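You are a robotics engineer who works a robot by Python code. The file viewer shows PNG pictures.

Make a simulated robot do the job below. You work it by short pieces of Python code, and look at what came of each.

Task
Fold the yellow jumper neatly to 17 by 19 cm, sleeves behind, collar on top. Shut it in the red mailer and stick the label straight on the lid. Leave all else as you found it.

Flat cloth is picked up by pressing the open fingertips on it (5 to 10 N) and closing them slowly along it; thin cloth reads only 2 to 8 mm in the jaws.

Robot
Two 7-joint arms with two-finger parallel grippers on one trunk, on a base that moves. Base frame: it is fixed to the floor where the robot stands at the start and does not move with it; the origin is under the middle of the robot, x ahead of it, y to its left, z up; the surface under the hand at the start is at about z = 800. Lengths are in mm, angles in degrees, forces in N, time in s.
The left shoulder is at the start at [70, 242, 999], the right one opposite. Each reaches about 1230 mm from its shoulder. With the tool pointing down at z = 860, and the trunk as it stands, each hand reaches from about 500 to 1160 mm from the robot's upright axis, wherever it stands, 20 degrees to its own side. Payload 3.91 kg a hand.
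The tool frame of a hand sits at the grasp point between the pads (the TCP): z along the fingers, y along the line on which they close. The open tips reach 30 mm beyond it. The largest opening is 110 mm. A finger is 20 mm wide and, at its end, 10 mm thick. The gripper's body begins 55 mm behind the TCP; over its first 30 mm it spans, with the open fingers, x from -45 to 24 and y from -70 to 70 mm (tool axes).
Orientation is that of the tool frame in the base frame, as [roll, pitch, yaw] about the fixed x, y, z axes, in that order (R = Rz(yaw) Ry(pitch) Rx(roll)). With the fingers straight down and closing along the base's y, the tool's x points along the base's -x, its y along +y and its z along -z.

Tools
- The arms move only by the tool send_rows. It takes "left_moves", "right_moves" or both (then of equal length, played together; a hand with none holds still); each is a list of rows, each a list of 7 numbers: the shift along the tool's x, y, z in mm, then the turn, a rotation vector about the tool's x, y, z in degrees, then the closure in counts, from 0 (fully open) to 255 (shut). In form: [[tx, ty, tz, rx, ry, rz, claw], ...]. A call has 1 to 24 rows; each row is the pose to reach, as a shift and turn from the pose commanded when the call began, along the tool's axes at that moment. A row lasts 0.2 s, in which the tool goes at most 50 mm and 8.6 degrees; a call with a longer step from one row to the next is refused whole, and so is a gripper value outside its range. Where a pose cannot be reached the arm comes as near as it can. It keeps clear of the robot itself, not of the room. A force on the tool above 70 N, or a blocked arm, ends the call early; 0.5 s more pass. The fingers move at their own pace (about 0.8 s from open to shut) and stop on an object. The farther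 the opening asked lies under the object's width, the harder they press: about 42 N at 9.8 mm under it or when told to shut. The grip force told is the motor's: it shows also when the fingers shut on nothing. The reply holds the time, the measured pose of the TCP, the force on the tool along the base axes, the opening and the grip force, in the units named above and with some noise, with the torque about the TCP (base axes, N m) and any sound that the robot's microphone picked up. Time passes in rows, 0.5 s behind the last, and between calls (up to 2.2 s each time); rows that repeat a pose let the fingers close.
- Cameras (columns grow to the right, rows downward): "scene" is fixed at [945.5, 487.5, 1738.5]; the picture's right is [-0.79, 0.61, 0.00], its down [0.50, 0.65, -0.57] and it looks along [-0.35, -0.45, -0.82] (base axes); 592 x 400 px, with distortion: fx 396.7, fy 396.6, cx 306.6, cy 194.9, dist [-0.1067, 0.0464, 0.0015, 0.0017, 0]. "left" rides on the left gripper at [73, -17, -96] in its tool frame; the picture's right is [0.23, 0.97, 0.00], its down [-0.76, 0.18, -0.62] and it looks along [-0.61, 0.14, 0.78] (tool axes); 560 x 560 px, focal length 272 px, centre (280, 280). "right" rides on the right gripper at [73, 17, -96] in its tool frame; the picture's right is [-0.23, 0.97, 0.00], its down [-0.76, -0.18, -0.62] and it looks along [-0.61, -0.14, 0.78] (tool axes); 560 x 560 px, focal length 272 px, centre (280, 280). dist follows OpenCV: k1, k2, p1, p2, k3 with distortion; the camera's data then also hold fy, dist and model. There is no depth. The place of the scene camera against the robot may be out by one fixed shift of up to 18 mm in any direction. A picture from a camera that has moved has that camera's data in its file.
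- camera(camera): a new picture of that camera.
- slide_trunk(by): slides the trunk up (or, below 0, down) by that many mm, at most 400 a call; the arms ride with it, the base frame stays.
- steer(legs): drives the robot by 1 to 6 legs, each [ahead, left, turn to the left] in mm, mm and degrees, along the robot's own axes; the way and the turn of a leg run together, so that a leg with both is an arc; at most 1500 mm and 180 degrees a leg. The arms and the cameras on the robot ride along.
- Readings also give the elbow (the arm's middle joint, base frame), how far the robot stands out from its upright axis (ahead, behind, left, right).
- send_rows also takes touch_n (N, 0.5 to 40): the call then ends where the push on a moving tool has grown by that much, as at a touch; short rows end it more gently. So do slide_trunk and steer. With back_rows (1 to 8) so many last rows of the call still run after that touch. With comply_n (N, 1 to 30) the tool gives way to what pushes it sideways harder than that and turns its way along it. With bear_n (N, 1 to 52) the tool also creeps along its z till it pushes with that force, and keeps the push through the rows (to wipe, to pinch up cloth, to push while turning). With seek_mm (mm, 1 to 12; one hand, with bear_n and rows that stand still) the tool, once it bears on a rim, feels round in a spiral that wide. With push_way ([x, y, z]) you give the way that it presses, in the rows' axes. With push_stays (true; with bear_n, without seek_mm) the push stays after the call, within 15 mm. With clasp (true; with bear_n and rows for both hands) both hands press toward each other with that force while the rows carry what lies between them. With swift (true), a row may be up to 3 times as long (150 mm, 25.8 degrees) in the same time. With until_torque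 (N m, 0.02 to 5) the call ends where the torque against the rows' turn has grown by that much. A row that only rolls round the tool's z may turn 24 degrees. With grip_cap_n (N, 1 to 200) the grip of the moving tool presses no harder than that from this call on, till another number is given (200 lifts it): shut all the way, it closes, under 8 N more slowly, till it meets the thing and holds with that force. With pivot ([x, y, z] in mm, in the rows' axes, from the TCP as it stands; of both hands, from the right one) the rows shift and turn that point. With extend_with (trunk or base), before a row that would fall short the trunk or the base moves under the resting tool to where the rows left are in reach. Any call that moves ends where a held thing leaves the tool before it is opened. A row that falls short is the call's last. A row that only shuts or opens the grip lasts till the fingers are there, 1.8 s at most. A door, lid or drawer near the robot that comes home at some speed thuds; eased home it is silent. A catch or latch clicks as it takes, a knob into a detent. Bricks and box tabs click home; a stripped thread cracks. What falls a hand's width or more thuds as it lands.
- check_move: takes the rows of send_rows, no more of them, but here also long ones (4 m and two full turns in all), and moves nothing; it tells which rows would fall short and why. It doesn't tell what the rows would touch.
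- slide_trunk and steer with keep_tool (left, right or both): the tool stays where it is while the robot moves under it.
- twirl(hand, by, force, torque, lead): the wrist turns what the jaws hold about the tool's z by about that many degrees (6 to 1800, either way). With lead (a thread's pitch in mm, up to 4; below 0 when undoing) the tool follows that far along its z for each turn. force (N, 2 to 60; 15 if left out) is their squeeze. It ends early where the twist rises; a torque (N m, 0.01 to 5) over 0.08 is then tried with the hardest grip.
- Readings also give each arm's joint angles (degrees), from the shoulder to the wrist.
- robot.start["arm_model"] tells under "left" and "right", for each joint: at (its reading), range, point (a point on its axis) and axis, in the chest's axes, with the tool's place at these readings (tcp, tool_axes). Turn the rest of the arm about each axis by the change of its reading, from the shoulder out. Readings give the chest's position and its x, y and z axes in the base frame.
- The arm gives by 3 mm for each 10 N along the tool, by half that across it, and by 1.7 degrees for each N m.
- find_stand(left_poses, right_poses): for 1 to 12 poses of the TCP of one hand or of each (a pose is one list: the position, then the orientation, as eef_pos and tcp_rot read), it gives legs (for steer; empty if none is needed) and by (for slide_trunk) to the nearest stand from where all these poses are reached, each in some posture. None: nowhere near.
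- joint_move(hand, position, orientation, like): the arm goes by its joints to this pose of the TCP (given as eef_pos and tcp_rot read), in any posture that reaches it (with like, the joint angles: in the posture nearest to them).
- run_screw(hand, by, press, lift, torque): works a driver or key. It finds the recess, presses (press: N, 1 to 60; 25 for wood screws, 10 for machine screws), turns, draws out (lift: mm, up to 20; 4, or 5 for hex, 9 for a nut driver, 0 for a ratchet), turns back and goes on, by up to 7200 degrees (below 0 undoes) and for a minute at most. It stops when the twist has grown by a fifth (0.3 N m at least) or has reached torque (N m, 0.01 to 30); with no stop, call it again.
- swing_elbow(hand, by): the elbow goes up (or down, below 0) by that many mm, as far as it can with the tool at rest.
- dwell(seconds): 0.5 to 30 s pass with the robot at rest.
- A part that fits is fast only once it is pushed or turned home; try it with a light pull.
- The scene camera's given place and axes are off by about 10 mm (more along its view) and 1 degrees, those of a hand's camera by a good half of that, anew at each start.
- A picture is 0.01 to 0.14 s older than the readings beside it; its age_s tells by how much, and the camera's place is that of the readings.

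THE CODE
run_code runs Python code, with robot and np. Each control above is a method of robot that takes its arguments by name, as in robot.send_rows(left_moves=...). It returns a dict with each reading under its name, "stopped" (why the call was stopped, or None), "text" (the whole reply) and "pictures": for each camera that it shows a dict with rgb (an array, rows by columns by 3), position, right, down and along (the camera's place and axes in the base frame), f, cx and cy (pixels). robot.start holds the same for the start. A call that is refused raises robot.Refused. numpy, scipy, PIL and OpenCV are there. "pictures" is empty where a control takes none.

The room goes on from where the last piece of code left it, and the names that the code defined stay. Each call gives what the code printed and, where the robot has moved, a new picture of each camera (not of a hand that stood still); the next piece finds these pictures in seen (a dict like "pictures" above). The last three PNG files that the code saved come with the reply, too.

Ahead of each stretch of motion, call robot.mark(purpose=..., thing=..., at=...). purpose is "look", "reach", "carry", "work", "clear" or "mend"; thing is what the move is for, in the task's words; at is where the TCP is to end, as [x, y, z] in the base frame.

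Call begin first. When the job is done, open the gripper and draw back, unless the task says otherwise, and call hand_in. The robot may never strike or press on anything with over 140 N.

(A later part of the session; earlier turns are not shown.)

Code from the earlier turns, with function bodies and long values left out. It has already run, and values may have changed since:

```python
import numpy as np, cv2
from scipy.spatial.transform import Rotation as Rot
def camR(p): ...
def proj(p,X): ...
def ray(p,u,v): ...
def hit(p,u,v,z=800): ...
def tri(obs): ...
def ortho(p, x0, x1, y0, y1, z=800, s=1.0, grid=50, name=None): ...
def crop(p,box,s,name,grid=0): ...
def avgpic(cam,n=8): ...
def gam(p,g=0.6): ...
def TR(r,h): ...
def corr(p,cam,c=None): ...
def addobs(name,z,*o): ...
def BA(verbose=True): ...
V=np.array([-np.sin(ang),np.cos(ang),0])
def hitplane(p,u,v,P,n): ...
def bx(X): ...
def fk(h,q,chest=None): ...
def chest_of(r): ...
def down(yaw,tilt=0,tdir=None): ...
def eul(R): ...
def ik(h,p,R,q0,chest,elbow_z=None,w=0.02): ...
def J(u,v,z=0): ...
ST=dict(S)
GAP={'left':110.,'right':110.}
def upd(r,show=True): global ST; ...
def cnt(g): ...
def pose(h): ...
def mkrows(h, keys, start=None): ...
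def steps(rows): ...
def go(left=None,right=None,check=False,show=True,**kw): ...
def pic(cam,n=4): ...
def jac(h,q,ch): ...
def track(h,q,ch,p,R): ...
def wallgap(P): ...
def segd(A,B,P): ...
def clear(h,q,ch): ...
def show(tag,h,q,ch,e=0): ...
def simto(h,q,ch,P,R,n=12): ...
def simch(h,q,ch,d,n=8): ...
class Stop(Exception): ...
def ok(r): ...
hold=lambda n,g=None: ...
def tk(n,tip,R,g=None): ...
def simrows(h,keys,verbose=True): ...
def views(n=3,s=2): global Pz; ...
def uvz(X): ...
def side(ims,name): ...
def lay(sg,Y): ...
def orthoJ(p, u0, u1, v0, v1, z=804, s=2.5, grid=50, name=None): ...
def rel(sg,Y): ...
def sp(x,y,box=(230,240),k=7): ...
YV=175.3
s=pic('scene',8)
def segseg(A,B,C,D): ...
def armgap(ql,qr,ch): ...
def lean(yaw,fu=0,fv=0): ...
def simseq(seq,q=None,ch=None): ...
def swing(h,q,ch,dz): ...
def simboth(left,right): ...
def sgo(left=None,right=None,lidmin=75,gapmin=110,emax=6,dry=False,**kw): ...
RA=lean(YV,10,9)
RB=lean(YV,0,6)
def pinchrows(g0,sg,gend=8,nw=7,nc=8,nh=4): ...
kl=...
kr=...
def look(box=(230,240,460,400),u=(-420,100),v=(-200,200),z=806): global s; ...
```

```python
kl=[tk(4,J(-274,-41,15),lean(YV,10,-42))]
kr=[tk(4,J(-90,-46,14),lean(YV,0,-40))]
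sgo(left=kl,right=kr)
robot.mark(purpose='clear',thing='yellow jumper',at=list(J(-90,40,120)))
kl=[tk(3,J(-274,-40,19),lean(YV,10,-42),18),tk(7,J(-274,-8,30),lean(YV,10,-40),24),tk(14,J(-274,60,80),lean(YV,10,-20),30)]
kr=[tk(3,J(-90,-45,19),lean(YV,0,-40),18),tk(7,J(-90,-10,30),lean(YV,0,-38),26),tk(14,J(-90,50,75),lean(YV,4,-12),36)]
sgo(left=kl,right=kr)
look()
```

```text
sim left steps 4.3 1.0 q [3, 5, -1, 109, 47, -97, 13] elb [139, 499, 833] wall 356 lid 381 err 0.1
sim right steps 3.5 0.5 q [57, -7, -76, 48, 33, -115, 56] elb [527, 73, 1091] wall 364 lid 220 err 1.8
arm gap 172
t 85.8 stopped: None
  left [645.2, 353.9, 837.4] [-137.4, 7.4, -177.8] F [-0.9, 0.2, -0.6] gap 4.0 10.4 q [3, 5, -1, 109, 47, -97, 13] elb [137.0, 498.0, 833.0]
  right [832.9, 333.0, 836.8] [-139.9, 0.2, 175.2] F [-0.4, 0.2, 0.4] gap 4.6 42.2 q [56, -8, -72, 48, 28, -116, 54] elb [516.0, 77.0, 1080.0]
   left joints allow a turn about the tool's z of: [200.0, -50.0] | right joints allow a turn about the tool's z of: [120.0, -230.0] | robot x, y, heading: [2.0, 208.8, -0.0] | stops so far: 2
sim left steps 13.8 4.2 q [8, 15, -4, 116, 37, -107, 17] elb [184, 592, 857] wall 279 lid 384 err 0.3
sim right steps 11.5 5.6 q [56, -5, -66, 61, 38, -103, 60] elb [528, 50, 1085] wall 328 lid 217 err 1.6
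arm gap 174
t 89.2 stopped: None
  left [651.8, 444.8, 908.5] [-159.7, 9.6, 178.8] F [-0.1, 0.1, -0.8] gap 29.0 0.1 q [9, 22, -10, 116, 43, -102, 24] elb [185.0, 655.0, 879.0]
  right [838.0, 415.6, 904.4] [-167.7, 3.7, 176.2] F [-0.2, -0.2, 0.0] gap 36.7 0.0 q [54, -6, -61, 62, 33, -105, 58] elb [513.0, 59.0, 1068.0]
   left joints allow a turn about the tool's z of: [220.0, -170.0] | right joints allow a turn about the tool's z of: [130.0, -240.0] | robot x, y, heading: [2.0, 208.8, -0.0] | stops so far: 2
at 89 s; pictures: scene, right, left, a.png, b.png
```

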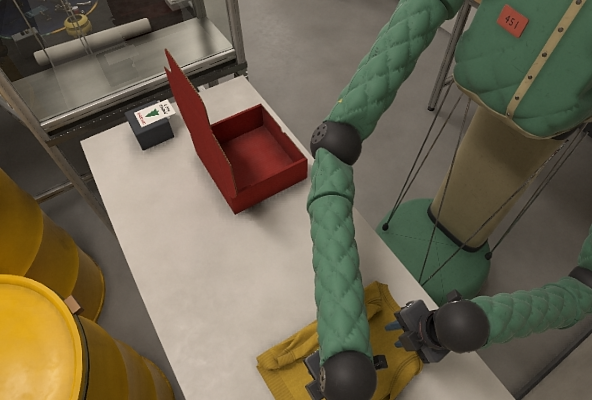

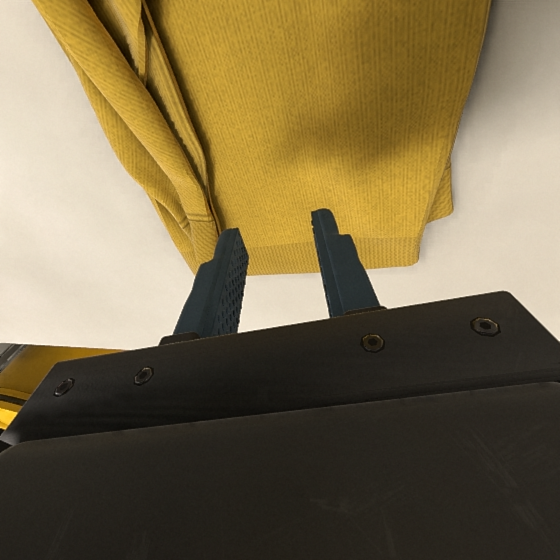

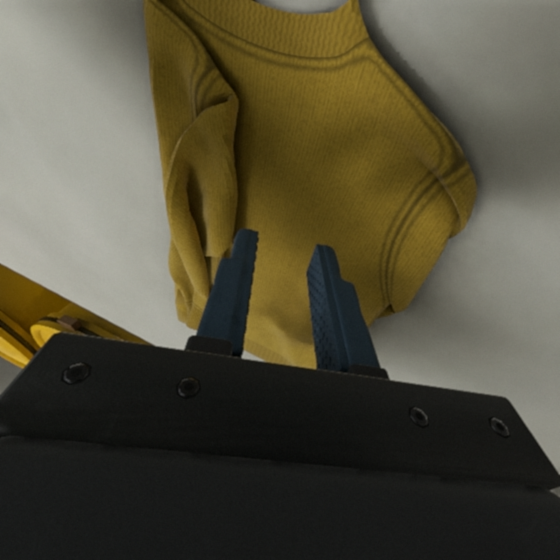

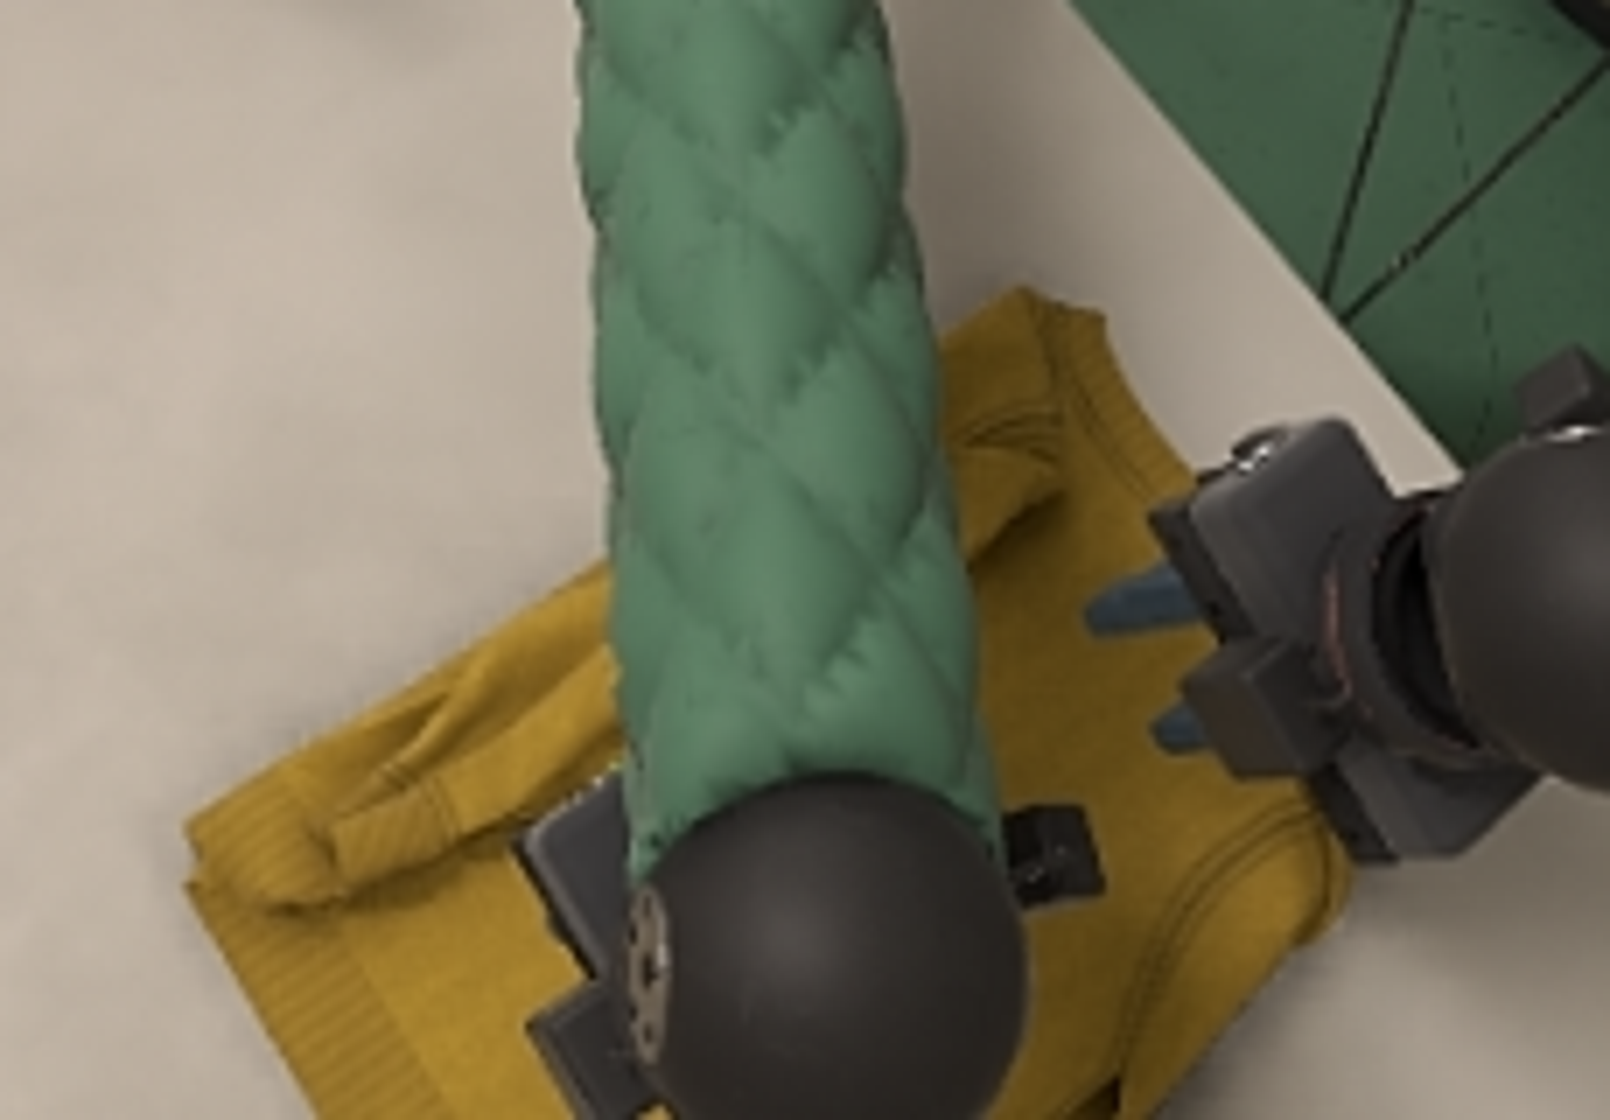

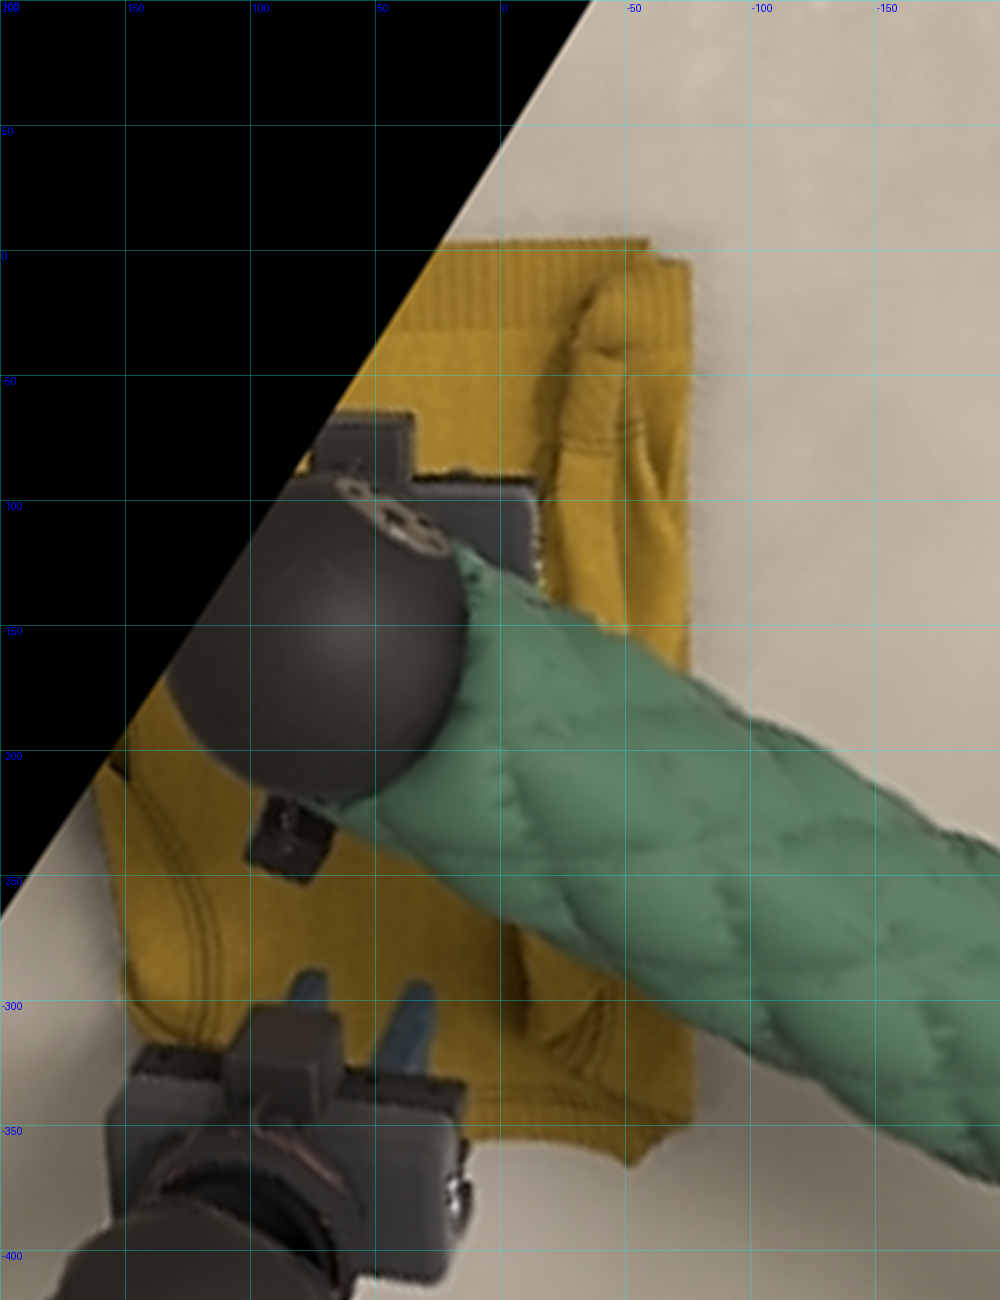

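```python
side([orthoJ(gam(Pz['left'],.75),-400,30,-110,200,z=808,s=2.5,grid=25),orthoJ(Pz['right'],-400,30,-110,200,z=808,s=2.5,grid=25)],'c.png')
seq=[('grip',(J(-262,145,7),lean(YV,10,-10)),(J(-90,135,7),lean(YV,0,-10))),
     ('apex',(J(-262,86,55),lean(YV,12,18)),(J(-90,86,45),lean(YV,0,18))),
     ('end',(J(-262,72,16),lean(YV,14,40)),(J(-90,73,15),lean(YV,0,40))),
     ('out',(J(-262,20,60),lean(YV,14,30)),(J(-90,20,60),lean(YV,0,30)))]
simseq(seq);
```

```text
grip l [8, 28, -12, 108, 37, -96, 17] [177, 699, 896] (173, 472) 0 r [57, -20, -60, 33, 34, -91, 53] [500, 185, 1111] (284, 236) 0 GAP 167
apex l [16, 27, -30, 114, 11, -110, 25] [240, 686, 907] (172, 429) 0 r [46, -4, -49, 64, 43, -85, 51] [476, 33, 1011] (297, 222) 0 GAP 164
end l [20, 27, -46, 108, -8, -114, 26] [268, 677, 914] (181, 356) 0 r [37, 0, -41, 67, 54, -70, 39] [425, -2, 957] (447, 199) 0 GAP 149
out l [15, 17, -34, 112, -12, -115, 17] [242, 591, 872] (190, 337) 3 r [40, 4, -43, 75, 50, -81, 46] [443, -41, 973] (528, 171) 0 GAP 159
at 89 s; pictures: c.png
```

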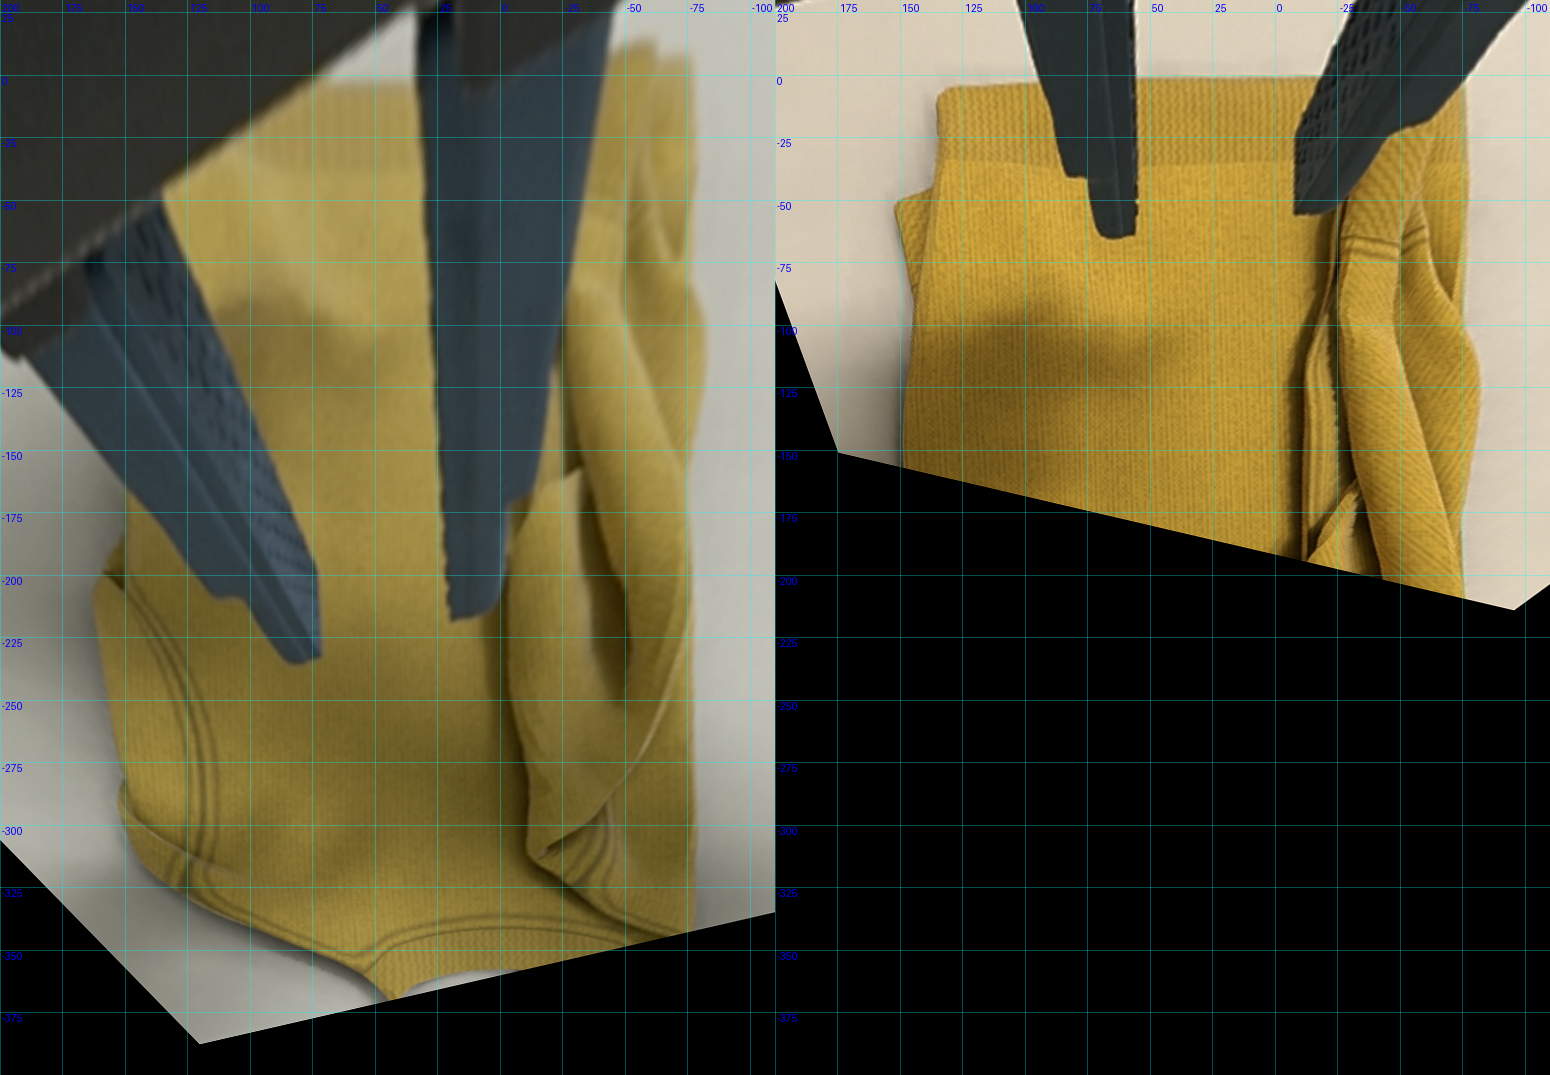

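```python
robot.mark(purpose='reach',thing='yellow jumper',at=list(J(-60,172,37)))
RA=lean(YV,10,-9); RD=lean(YV,0,6)
kl=[tk(8,J(-264,138,50),lean(YV,10,-11),31),tk(13,J(-262,146,18),RA)]
kr=[tk(8,J(-64,165,42),lean(YV,0,3),46),tk(13,J(-60,175,11),RD)]
sgo(left=kl,right=kr)
```

```text
sim left steps 14.0 1.5 q [8, 28, -12, 110, 37, -97, 18] elb [178, 704, 898] wall 167 lid 478 err 0.2
sim right steps 21.0 2.7 q [56, -19, -54, 34, 38, -80, 49] elb [503, 176, 1109] wall 306 lid 240 err 0.3
arm gap 186
t 92.3 stopped: None
  left [670.8, 524.4, 847.1] [-170.8, 9.9, 176.8] F [-0.1, 0.4, -0.4] gap 31.9 0.1 q [8, 28, -12, 110, 37, -97, 18] elb [175.0, 704.0, 900.0]
  right [880.1, 529.2, 840.7] [174.0, 0.0, 175.3] F [-0.3, -0.1, 0.1] gap 44.7 0.0 q [56, -19, -53, 34, 38, -80, 48] elb [499.0, 175.0, 1110.0]
   left joints allow a turn about the tool's z of: [210.0, -130.0] | right joints allow a turn about the tool's z of: [20.0, -220.0] | robot x, y, heading: [2.0, 208.8, -0.0] | stops so far: 2
at 92 s; pictures: scene, right, left
```

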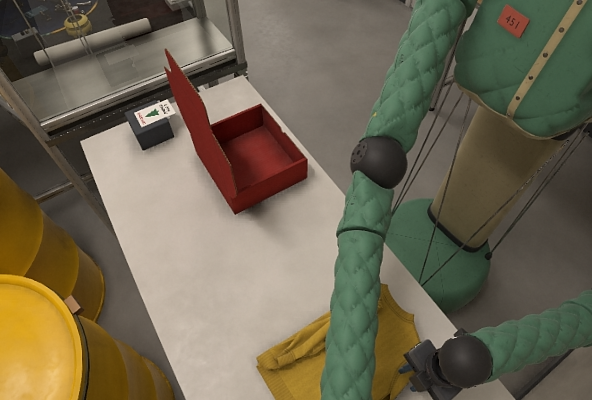

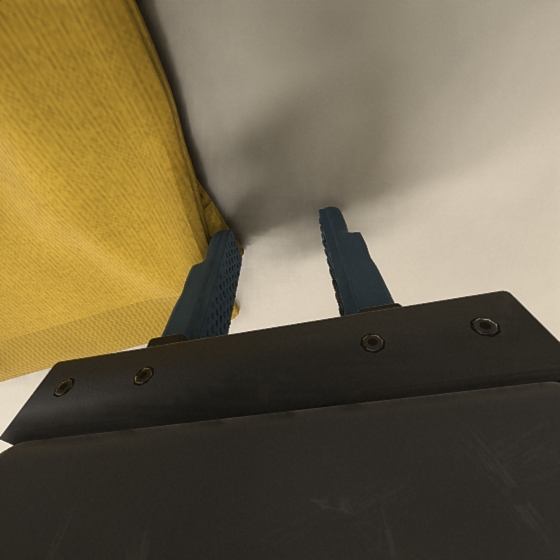

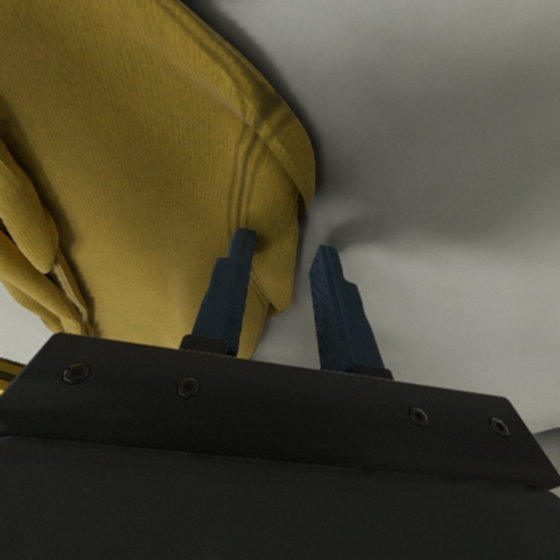

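```python
robot.mark(purpose='work',thing='yellow jumper',at=list(J(-60,200,35)))
p,R=pose('right')
sgo(right=[(6,p,None,None),(12,p+27*V,None,None)],bear_n=4)
```

```text
sim right steps 6.7 0.0 q [60, -23, -55, 24, 41, -76, 47] elb [505, 213, 1144] wall 286 lid 307 err 13.5
arm gap 179
Traceback (most recent call last):
  File "code41", line 4, in <module>
    sgo(right=[(6,p,None,None),(12,p+27*V,None,None)],bear_n=4)
    ~~~^^^^^^^^^^^^^^^^^^^^^^^^^^^^^^^^^^^^^^^^^^^^^^^^^^^^^^^^
  File "code35", line 20, in sgo
    if w<105 or l<lidmin or e>emax or st[0]>50 or st[1]>8.6: raise Stop('sim refuses')
                                                             ^^^^^^^^^^^^^^^^^^^^^^^^^
Stop: sim refuses
at 92 s; pictures: none, as the robot has not moved
```

```python
p,R=pose('right'); c=np.array([0,-31,30.]); C=p+R@c
R2=lean(YV,3,13)
k=[(6,p,None,None),(12,C+27*V-R2@c,R2,None)]
sgo(right=k,bear_n=4)
```

```text
sim right steps 5.7 1.9 q [54, -18, -52, 37, 38, -75, 49] elb [496, 171, 1094] wall 306 lid 307 err 0.2
arm gap 186
t 95.1 stopped: None
  left [670.7, 524.4, 847.6] [-170.8, 10.0, 176.8] F [0.0, 0.3, -0.4] gap 31.9 0.1 q [8, 28, -12, 110, 37, -97, 18] elb [175.0, 704.0, 900.0]
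  right [879.5, 552.9, 838.7] [167.1, 3.0, 174.8] F [-0.3, -1.2, 4.3] gap 44.7 0.0 q [54, -19, -52, 36, 38, -74, 48] elb [491.0, 172.0, 1094.0]
   right joints allow a turn about the tool's z of: [10.0, -220.0] | robot x, y, heading: [2.0, 208.8, -0.0] | stops so far: 2
at 95 s; pictures: scene, right
```

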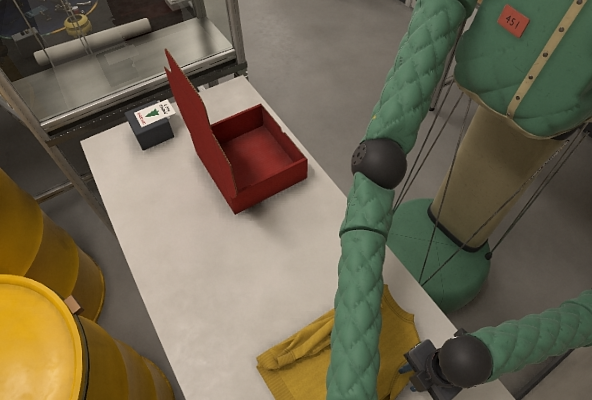

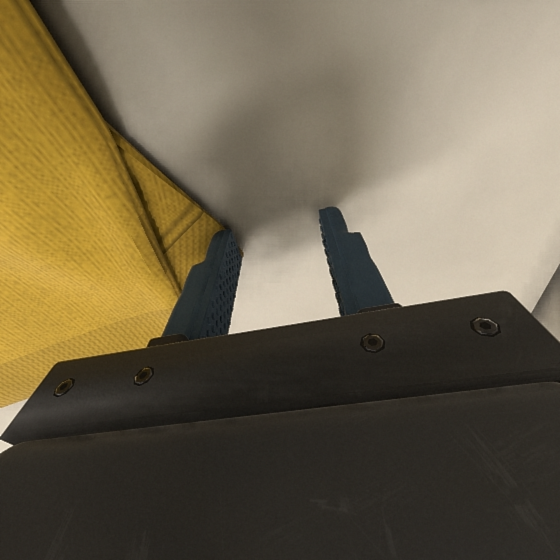

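```python
rp=pic('right'); orthoJ(rp,-160,10,60,220,z=806,s=5,grid=20,name='c.png')
robot.mark(purpose='reach',thing='yellow jumper',at=list(J(-90,148,37)))
RB=lean(YV,3,-6)
sgo(right=[tk(3,J(-63,198,28),lean(YV,3,11)),tk(8,J(-84,154,32),lean(YV,3,-3),46),tk(11,J(-88,146,17),RB)])
```

```text
sim right steps 11.1 3.6 q [55, -17, -59, 43, 32, -91, 55] elb [498, 159, 1090] wall 289 lid 298 err 0.1
arm gap 164
t 98.3 stopped: None
  left [671.3, 524.8, 847.3] [-170.8, 10.0, 176.8] F [-0.1, 0.6, -0.2] gap 31.9 0.1 q [8, 28, -12, 110, 37, -97, 18] elb [175.0, 704.0, 900.0]
  right [848.2, 508.3, 846.5] [-174.6, 3.0, 175.4] F [-0.3, 0.1, 0.0] gap 44.7 0.0 q [54, -17, -58, 43, 31, -91, 55] elb [493.0, 155.0, 1086.0]
   right joints allow a turn about the tool's z of: [50.0, -230.0] | robot x, y, heading: [2.0, 208.8, -0.0] | stops so far: 2
at 98 s; pictures: scene, right, c.png
```

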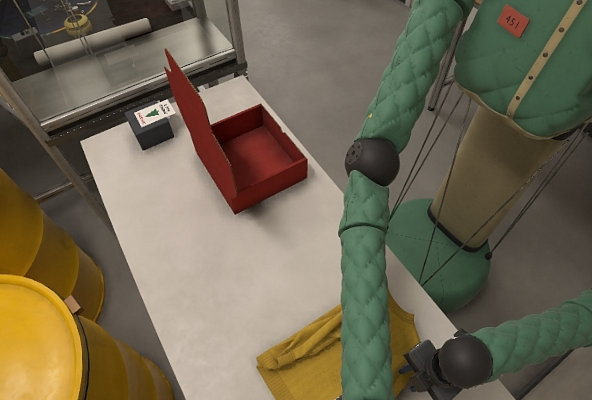

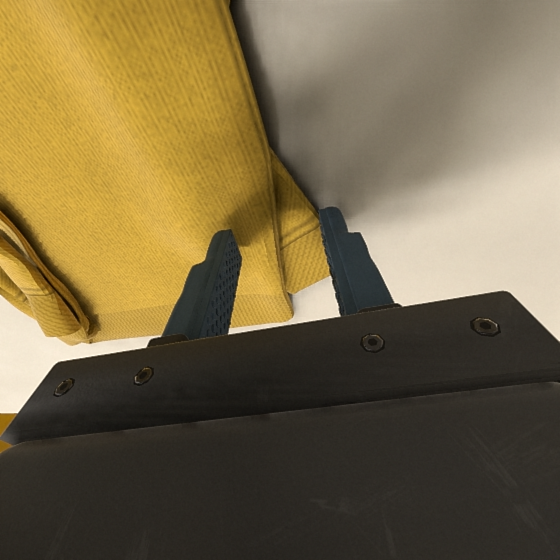

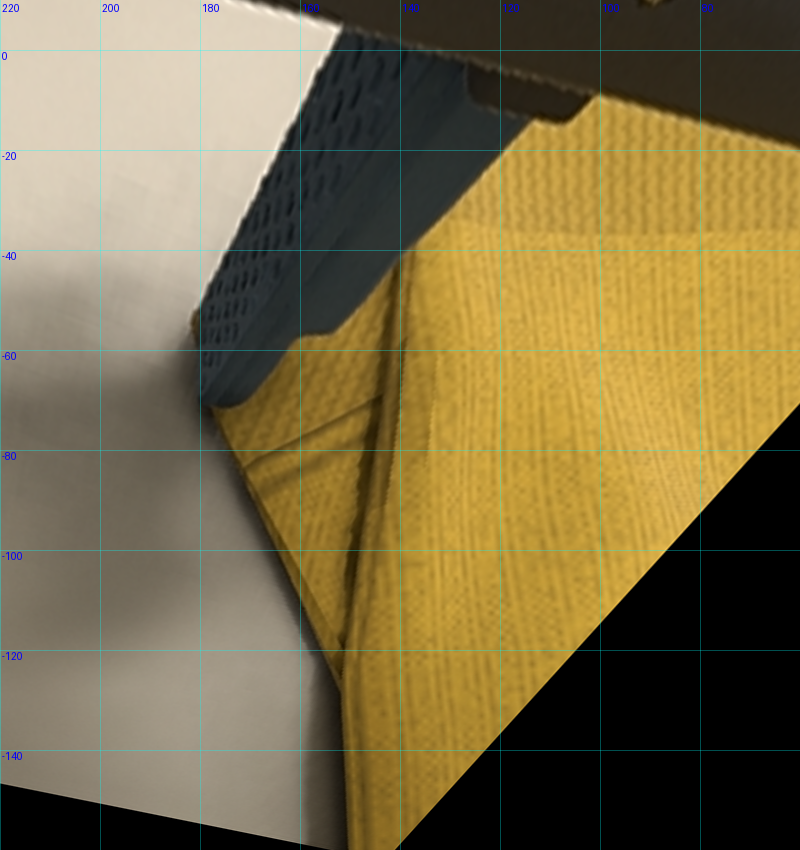

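```python
robot.mark(purpose='work',thing='yellow jumper',at=list(J(-88,62,42)))
ok(upd(robot.send_rows(left_moves=pinchrows(31,-1),right_moves=pinchrows(45,-1),bear_n=6))); GAP.update(left=0,right=0)
for h in ('left','right'): p,R=pose(h); print(h,uvz(p+30*R[:,2]))
assert min(ST['left_finger_gap'],ST['right_finger_gap'])>2
kl=[tk(4,J(-262,127,30),lean(YV,10,-4)),tk(9,J(-262,105,48),lean(YV,11,10)),tk(13,J(-262,86,48),lean(YV,12,22)),tk(18,J(-262,72,28),lean(YV,14,38))]
kr=[tk(4,J(-88,120,26),lean(YV,2,-2)),tk(9,J(-88,102,41),lean(YV,1,10)),tk(13,J(-88,86,41),lean(YV,0,22)),tk(18,J(-88,73,26),lean(YV,0,38))]
sgo(left=kl,right=kr)
look(box=(230,240,460,400))
```

```text
t 102.3 stopped: None
  left [673.1, 510.8, 834.7] [-171.1, 9.9, 176.9] F [-0.1, 1.3, 6.1] gap 4.0 10.3 q [9, 27, -14, 109, 35, -96, 18] elb [178.0, 696.0, 896.0]
  right [846.9, 488.7, 833.5] [-174.4, 2.9, 175.5] F [-0.3, 1.3, 5.6] gap 5.7 9.3 q [53, -15, -58, 45, 31, -91, 54] elb [491.0, 139.0, 1073.0]
   left joints allow a turn about the tool's z of: [220.0, -130.0] | right joints allow a turn about the tool's z of: [70.0, -230.0] | robot x, y, heading: [2.0, 208.8, -0.0] | stops so far: 2
left [-259.  133.    6.]
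right [-88. 127.   4.]
sim left steps 7.8 3.3 q [21, 28, -46, 110, -6, -115, 27] elb [270, 684, 919] wall 168 lid 361 err 0.2
sim right steps 6.7 3.3 q [37, -1, -39, 69, 51, -74, 40] elb [424, 4, 958] wall 314 lid 205 err 0.2
arm gap 150
t 106.3 stopped: None
  left [661.4, 428.5, 848.8] [141.4, 11.0, 166.2] F [0.3, 0.5, -0.7] gap 3.7 9.7 q [20, 28, -45, 110, -6, -114, 27] elb [264.0, 683.0, 918.0]
  right [841.7, 413.2, 848.0] [142.2, 0.2, 175.3] F [-0.2, 0.3, 0.2] gap 5.5 7.8 q [37, -1, -40, 70, 50, -74, 40] elb [420.0, 2.0, 957.0]
   left joints allow a turn about the tool's z of: [260.0, -160.0] | right joints allow a turn about the tool's z of: [100.0, -220.0] | robot x, y, heading: [2.0, 208.8, -0.0] | stops so far: 2
at 107 s; pictures: scene, right, left, a.png, b.png
```

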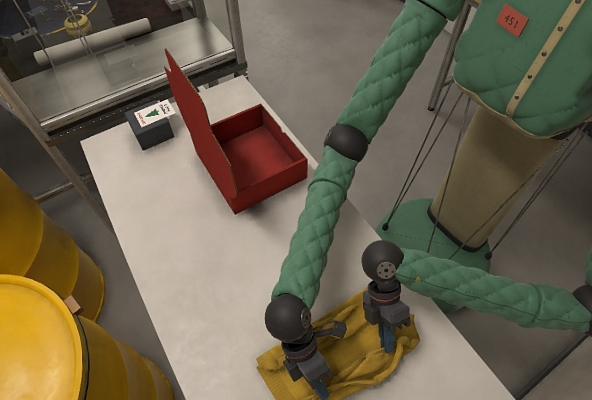

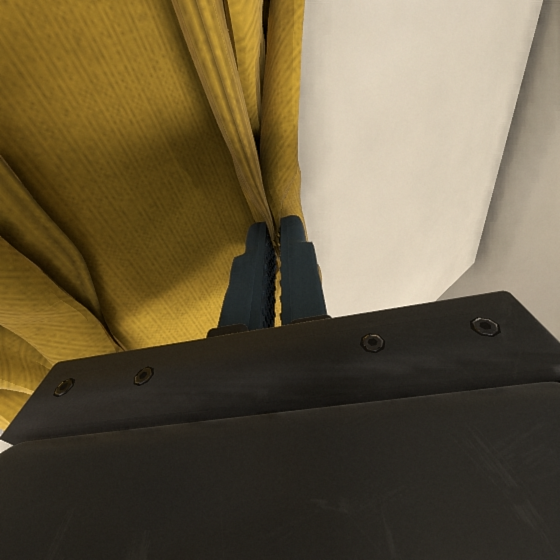

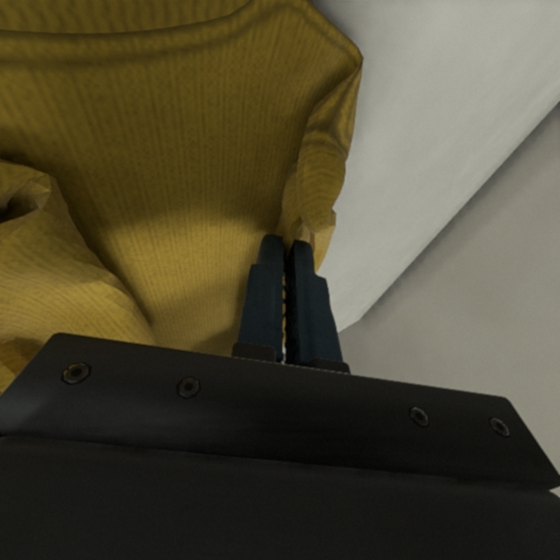

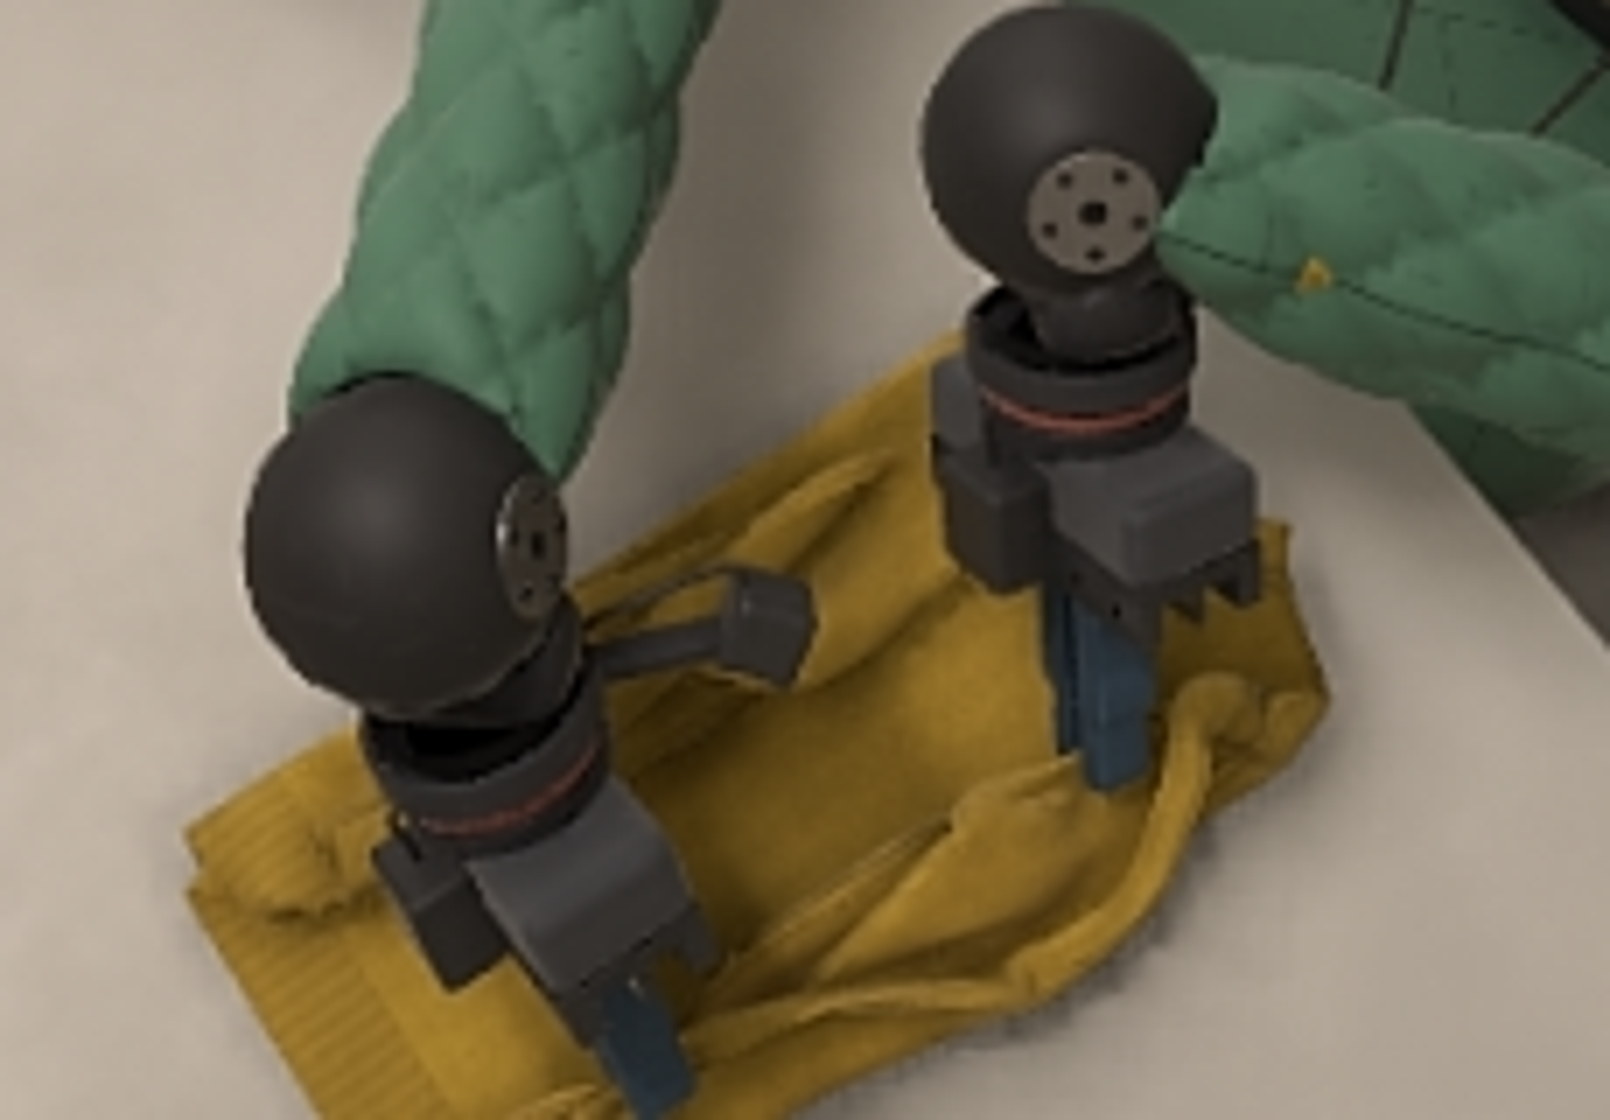

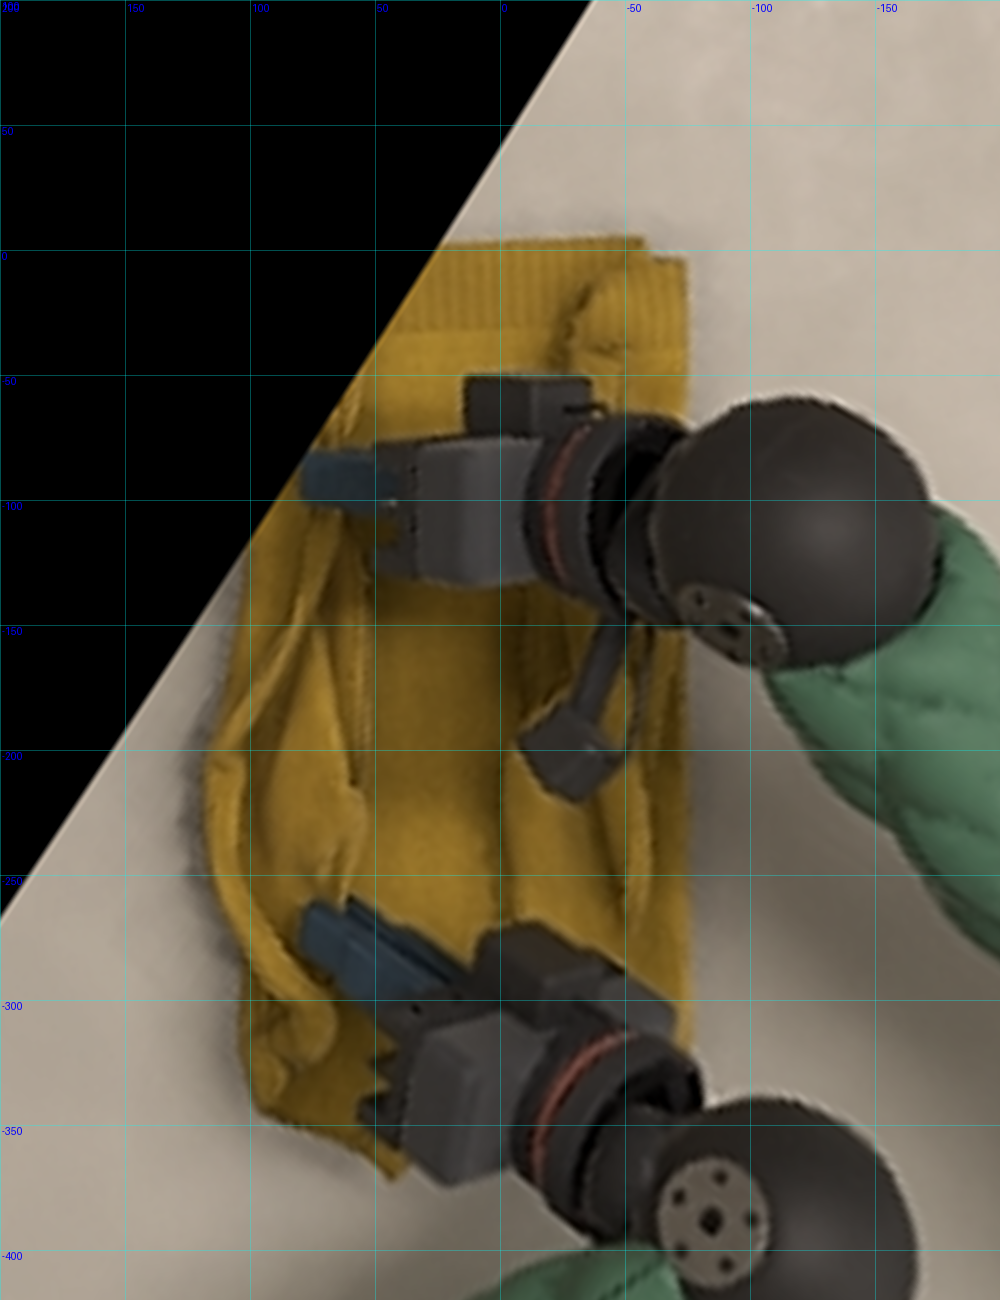

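```python
kl=[tk(6,J(-262,44,28),lean(YV,14,38))]
kr=[tk(6,J(-88,48,26),lean(YV,0,38))]
sgo(left=kl,right=kr)
look(box=(230,240,460,400))
```

```text
sim left steps 4.7 0.1 q [18, 22, -42, 109, -13, -115, 22] elb [254, 635, 892] wall 185 lid 338 err 3.1
sim right steps 4.0 0.0 q [36, 1, -39, 72, 51, -75, 40] elb [419, -16, 952] wall 526 lid 188 err 0.0
arm gap 146
t 108.1 stopped: None
  left [658.1, 400.4, 850.8] [141.1, 10.6, 166.7] F [1.0, 0.6, -0.2] gap 3.7 9.6 q [18, 22, -42, 109, -13, -116, 22] elb [250.0, 635.0, 891.0]
  right [839.6, 388.6, 849.6] [141.7, 0.0, 175.2] F [-0.7, -0.1, -0.2] gap 5.5 8.4 q [36, 1, -39, 72, 51, -74, 40] elb [414.0, -16.0, 951.0]
   left joints allow a turn about the tool's z of: [190.0, -130.0] | right joints allow a turn about the tool's z of: [110.0, -220.0] | robot x, y, heading: [2.0, 208.8, -0.0] | stops so far: 2
at 108 s; pictures: scene, right, left, a.png, b.png
```

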